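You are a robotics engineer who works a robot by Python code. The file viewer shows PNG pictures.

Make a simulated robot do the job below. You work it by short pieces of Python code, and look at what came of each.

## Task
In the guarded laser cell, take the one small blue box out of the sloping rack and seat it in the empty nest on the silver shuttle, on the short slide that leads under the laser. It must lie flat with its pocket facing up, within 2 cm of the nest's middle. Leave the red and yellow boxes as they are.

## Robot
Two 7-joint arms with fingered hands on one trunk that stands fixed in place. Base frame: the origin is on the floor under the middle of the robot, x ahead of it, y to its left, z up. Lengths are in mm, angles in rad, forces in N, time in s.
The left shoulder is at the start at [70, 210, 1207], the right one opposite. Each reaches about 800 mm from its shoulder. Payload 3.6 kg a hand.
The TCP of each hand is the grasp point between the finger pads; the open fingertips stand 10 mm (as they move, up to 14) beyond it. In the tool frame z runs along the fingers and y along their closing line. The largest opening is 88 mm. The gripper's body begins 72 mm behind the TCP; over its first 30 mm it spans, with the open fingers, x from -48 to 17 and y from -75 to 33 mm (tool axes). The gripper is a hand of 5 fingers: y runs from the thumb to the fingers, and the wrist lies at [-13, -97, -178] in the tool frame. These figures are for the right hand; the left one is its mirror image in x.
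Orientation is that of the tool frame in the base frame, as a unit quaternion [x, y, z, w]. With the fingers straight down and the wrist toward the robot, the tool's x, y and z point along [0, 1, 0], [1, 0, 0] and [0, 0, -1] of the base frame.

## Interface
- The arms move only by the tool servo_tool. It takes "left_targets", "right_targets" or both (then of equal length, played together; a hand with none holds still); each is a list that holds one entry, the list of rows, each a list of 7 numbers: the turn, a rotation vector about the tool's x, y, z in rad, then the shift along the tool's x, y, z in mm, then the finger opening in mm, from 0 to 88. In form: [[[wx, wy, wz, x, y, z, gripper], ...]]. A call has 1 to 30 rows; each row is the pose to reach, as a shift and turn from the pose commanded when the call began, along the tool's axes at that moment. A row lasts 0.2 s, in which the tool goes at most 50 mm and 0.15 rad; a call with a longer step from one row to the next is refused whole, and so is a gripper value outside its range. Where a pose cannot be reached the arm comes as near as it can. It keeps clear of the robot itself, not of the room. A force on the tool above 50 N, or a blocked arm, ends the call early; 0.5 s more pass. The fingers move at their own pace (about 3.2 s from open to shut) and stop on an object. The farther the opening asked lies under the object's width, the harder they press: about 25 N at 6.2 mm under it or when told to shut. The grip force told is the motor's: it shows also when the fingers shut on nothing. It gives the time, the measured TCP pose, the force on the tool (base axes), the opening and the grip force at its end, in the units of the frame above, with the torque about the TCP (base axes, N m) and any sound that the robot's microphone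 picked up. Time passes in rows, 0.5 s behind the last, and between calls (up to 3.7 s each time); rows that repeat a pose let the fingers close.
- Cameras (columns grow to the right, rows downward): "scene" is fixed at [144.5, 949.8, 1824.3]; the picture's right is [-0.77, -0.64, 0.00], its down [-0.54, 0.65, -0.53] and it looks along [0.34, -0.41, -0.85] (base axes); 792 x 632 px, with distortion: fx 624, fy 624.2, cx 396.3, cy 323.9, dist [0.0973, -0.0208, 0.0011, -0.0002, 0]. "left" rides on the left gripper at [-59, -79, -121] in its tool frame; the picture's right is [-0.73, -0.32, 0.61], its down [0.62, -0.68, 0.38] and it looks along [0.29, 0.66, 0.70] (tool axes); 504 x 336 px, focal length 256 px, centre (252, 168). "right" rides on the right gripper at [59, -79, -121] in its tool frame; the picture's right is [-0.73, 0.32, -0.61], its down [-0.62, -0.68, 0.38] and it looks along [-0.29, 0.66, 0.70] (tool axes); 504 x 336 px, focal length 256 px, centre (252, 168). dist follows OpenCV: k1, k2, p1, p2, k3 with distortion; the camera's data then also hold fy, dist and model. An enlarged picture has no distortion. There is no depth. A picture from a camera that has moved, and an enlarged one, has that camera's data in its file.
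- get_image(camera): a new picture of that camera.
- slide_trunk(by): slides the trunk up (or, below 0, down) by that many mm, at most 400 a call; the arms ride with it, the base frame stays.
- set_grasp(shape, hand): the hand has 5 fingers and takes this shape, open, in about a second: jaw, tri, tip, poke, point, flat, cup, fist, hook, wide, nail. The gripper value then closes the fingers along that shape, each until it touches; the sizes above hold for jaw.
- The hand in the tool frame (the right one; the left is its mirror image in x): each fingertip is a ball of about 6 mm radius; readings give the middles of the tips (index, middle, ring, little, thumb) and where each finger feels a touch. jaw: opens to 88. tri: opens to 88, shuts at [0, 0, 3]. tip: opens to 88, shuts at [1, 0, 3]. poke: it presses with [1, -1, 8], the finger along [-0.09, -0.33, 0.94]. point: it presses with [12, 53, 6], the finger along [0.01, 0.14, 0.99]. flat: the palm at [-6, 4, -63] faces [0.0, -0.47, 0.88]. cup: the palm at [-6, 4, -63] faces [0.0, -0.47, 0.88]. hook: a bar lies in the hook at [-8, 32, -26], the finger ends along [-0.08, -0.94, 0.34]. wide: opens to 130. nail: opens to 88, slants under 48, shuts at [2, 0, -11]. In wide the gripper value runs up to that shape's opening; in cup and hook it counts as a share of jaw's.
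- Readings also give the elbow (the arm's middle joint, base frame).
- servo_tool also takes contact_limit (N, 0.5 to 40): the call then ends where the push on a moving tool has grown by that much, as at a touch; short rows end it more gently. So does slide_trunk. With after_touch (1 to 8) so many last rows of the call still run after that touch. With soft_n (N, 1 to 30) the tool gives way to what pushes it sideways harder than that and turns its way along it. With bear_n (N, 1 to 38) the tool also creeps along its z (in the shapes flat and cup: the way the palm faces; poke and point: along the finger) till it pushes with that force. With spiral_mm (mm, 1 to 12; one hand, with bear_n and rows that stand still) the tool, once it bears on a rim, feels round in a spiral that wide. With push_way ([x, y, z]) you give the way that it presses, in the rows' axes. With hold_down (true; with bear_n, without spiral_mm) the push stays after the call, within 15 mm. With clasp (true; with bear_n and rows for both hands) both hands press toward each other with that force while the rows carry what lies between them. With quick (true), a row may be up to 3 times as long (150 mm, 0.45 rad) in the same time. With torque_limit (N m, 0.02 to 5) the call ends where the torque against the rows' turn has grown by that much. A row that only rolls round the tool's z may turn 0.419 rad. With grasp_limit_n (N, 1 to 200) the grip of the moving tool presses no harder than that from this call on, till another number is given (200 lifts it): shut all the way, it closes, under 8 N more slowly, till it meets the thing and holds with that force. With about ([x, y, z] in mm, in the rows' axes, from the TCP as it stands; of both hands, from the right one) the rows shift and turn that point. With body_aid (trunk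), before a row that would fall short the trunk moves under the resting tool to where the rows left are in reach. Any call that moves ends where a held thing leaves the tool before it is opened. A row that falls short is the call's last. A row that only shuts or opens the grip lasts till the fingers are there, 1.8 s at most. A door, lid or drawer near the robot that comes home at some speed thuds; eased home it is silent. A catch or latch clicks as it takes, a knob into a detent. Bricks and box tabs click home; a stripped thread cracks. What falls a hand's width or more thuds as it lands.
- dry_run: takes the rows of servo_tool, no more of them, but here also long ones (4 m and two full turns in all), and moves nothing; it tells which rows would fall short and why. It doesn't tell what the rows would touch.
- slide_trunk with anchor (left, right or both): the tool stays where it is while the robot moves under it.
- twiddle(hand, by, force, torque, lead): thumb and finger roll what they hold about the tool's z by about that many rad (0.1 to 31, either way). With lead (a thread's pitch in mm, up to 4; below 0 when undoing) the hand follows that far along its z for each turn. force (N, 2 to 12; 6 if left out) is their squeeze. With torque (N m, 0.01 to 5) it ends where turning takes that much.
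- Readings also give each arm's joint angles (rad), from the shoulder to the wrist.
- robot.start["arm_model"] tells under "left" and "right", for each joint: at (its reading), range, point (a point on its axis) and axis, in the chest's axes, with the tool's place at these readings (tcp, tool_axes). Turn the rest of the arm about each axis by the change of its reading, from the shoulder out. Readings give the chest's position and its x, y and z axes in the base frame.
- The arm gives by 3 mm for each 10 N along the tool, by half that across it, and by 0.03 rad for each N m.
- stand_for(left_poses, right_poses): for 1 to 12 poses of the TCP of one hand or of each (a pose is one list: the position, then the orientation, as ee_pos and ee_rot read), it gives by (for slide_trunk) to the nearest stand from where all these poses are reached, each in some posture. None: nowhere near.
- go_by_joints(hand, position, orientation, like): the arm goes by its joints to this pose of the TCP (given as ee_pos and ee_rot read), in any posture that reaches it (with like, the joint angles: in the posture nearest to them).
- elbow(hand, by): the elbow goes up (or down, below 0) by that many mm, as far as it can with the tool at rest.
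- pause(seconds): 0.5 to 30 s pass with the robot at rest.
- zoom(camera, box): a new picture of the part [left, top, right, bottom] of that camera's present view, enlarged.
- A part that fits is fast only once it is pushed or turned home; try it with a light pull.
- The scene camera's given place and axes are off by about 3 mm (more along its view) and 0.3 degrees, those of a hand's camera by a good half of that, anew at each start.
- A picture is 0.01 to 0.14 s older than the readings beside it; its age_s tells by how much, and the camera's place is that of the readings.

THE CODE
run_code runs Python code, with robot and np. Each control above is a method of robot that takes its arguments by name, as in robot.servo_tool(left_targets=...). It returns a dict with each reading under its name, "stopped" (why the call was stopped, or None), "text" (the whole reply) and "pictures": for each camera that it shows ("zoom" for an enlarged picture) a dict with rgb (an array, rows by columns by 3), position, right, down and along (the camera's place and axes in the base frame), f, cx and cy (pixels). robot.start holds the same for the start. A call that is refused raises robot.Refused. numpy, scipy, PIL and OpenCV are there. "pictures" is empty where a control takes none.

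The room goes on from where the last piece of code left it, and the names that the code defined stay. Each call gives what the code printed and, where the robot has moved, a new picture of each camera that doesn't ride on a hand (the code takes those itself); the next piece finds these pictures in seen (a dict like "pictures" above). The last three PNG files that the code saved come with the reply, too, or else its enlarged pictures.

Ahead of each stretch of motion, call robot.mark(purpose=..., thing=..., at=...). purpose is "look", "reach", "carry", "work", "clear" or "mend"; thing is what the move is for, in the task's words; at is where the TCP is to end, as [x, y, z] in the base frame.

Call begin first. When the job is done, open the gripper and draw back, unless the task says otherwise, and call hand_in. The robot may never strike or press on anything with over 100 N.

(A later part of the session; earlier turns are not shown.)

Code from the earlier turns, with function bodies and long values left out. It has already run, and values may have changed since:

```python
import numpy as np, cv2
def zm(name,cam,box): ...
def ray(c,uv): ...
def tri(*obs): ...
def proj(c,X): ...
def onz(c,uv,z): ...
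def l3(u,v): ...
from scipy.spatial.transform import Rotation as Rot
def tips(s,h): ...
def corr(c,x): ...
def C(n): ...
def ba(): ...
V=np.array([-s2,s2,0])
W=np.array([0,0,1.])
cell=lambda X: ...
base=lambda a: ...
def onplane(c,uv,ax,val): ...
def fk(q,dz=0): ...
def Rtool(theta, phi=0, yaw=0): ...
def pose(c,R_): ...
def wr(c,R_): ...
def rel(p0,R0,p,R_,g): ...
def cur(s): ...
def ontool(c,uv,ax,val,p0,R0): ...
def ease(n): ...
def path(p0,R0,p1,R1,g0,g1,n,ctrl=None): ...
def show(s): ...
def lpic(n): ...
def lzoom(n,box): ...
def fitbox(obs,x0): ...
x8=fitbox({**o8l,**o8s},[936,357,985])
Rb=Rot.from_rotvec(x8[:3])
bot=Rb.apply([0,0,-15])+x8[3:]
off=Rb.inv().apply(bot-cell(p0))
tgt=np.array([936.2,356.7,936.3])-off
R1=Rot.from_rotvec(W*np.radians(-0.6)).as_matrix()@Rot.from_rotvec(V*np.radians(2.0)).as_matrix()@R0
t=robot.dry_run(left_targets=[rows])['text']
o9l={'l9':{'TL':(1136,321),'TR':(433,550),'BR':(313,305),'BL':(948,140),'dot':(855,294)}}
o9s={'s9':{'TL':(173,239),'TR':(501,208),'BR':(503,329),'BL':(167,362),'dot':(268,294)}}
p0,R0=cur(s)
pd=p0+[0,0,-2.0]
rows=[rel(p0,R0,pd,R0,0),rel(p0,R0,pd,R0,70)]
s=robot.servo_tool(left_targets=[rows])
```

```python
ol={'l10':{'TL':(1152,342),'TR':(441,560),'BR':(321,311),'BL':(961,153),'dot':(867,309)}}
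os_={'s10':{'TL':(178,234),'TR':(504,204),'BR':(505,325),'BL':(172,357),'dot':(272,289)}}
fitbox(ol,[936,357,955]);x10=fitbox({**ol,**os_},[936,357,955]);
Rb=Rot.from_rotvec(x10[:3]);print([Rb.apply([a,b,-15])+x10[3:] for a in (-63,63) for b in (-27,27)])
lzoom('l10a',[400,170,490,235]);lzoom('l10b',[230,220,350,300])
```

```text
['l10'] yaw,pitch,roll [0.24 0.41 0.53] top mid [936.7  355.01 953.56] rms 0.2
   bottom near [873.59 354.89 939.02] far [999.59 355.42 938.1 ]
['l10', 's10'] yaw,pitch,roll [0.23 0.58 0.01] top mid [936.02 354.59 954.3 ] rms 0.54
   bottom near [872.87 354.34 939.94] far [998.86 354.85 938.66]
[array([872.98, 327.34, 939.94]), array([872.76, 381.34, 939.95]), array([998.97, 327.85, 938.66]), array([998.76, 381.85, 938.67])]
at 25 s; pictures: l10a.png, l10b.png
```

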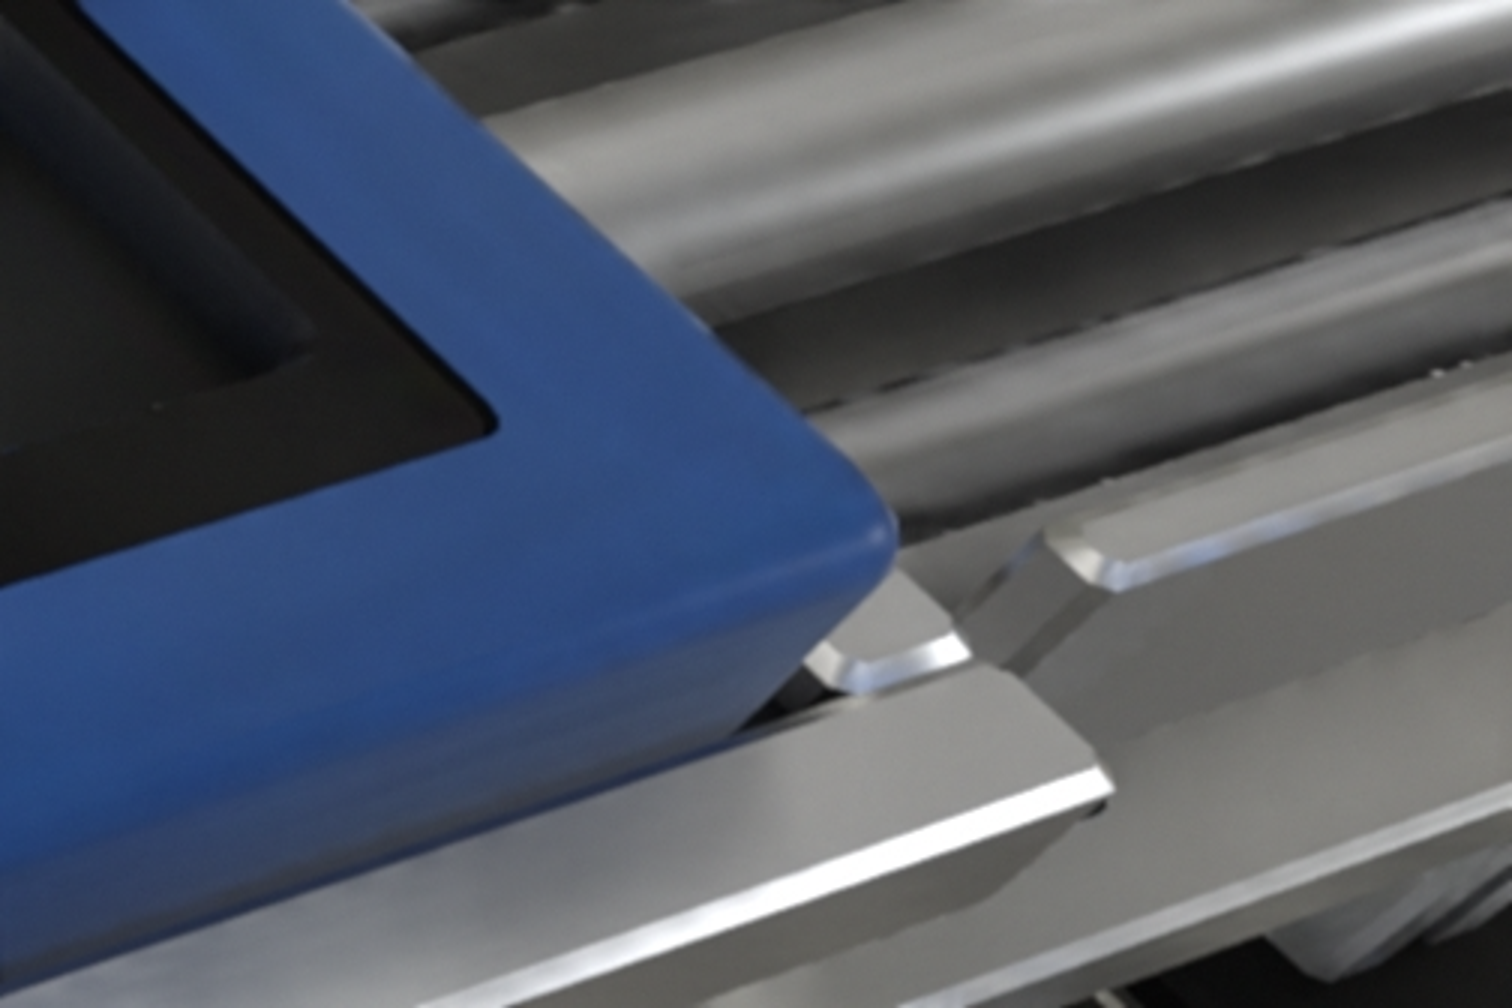

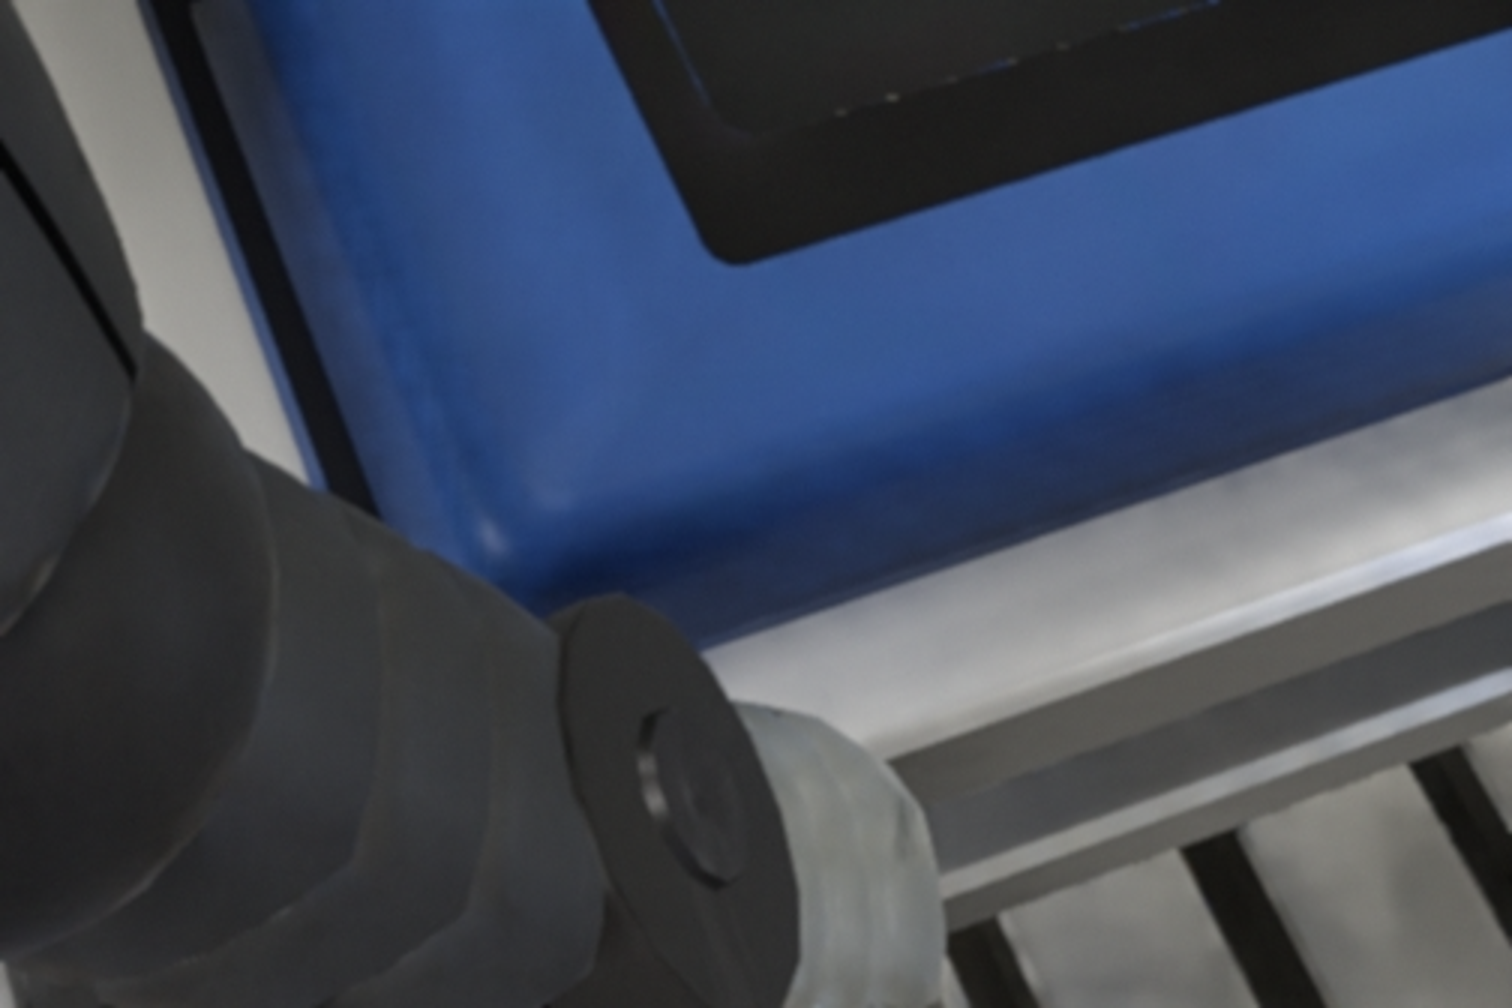

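```python
p0,R0=cur(s)
p1=base([745,285,1075])
rows=path(p0,R0,p1,R0,70,88,12,ctrl=[base([850,358,1030])])
t=robot.dry_run(left_targets=[rows])['text'];print(t)
if t.startswith('every'):
    robot.mark(purpose='clear',thing='small blue box',at=[float(v) for v in p1])
    s=robot.servo_tool(left_targets=[rows]);show(s)
    lpic('l11')
    zm('s11','scene',[185,490,365,631]);
```

```text
every row is in reach
left fingertips at the last pose, as now bent (base frame): [[299.0, 759.0, 1072.0], [305.0, 704.0, 1100.0], [296.0, 690.0, 1098.0], [289.0, 682.0, 1094.0], [357.0, 700.0, 1073.0]]
stopped None t 27.9 tcp [ 746.85  285.11 1075.5 ] theta 42.09 y [0.0029, 1.0, 0.0001]
F [-1.13 -1.27 -0.4 ] T [0.014, -0.014, 0.04] w 78.6 gf 0.1
tips tool [[-0.6, 49.6, 2.7], [6.4, -3.8, -40.0], [20.4, -6.1, -46.7], [31.1, -7.2, -51.4], [0.6, -49.8, 1.3]]
index [ 749.24  334.7  1073.9 ] thumb [ 747.13  235.3  1074.13]
q [0.307, 2.253, -0.665, 1.696, 1.213, -1.196, 2.66] elbow [ 351.5   299.88 1267.3 ] chest [1.0, 2.8, 1091.0]
{"left joints allow a turn about the tool's z of": [3.84, -1.571]}
s11 (632, 792, 3) {'position': array([ 144.5,  949.8, 1824.3]), 'right': array([-0.77, -0.64,  0.  ]), 'down': array([-0.54,  0.65, -0.53]), 'along': array([ 0.34, -0.41, -0.85]), 'f': 2790.4, 'cx': 928.5, 'cy': -719.3, 'age_s': 0.088}
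at 29 s; pictures: scene, l11.png, s11.png
```

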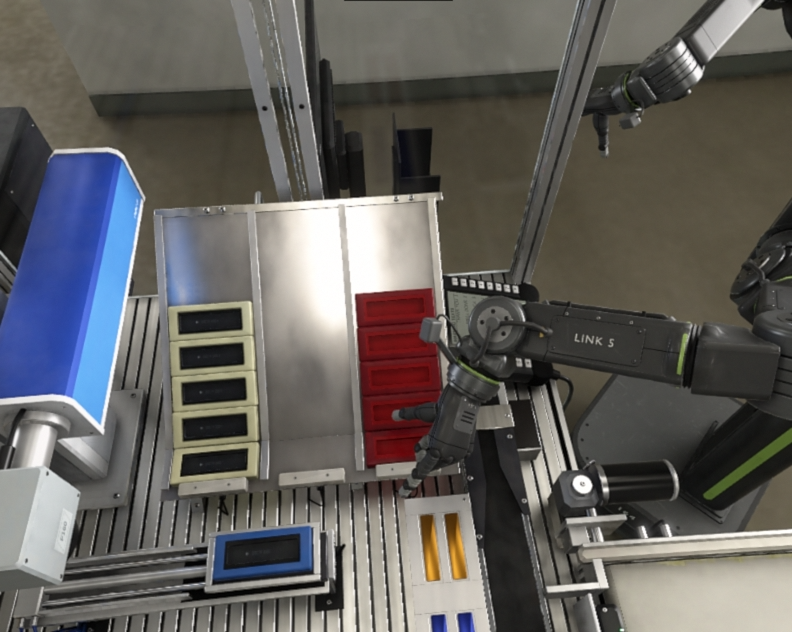

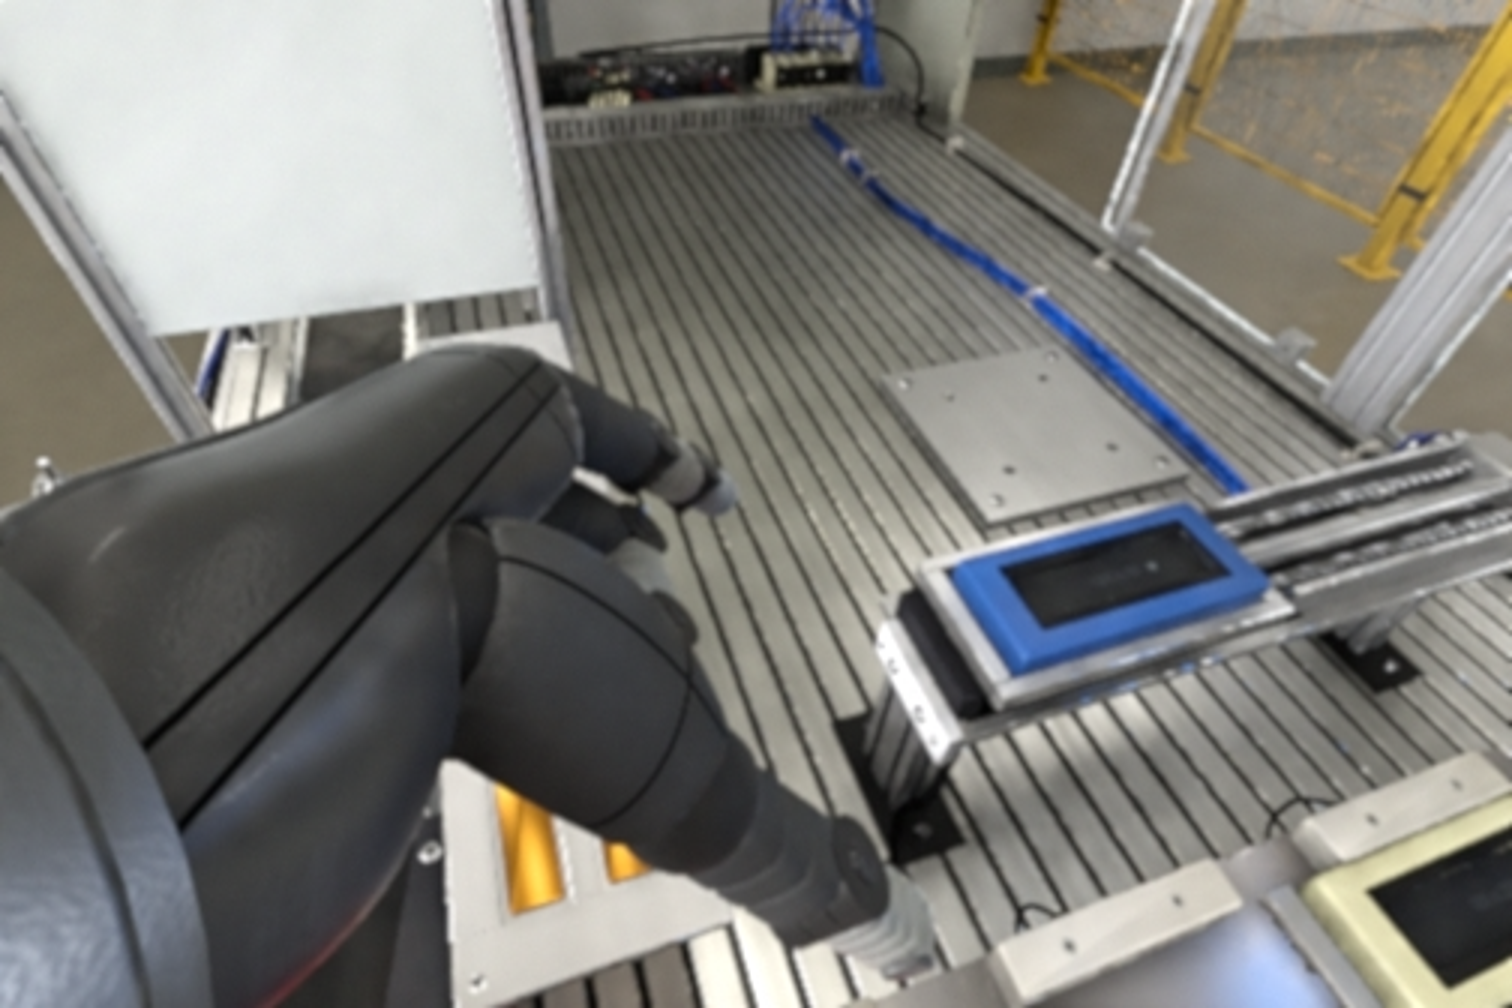

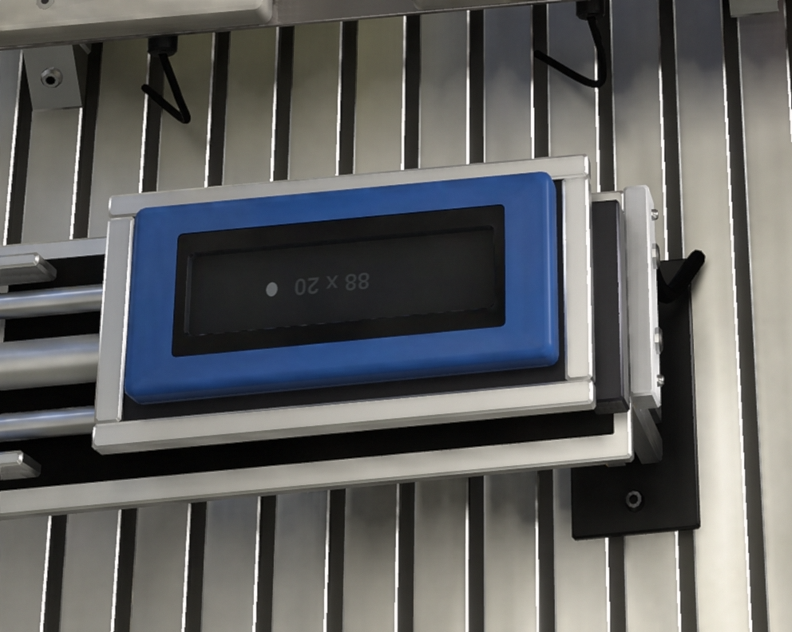

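Request:
hand_in()

```text
Handed in.
```

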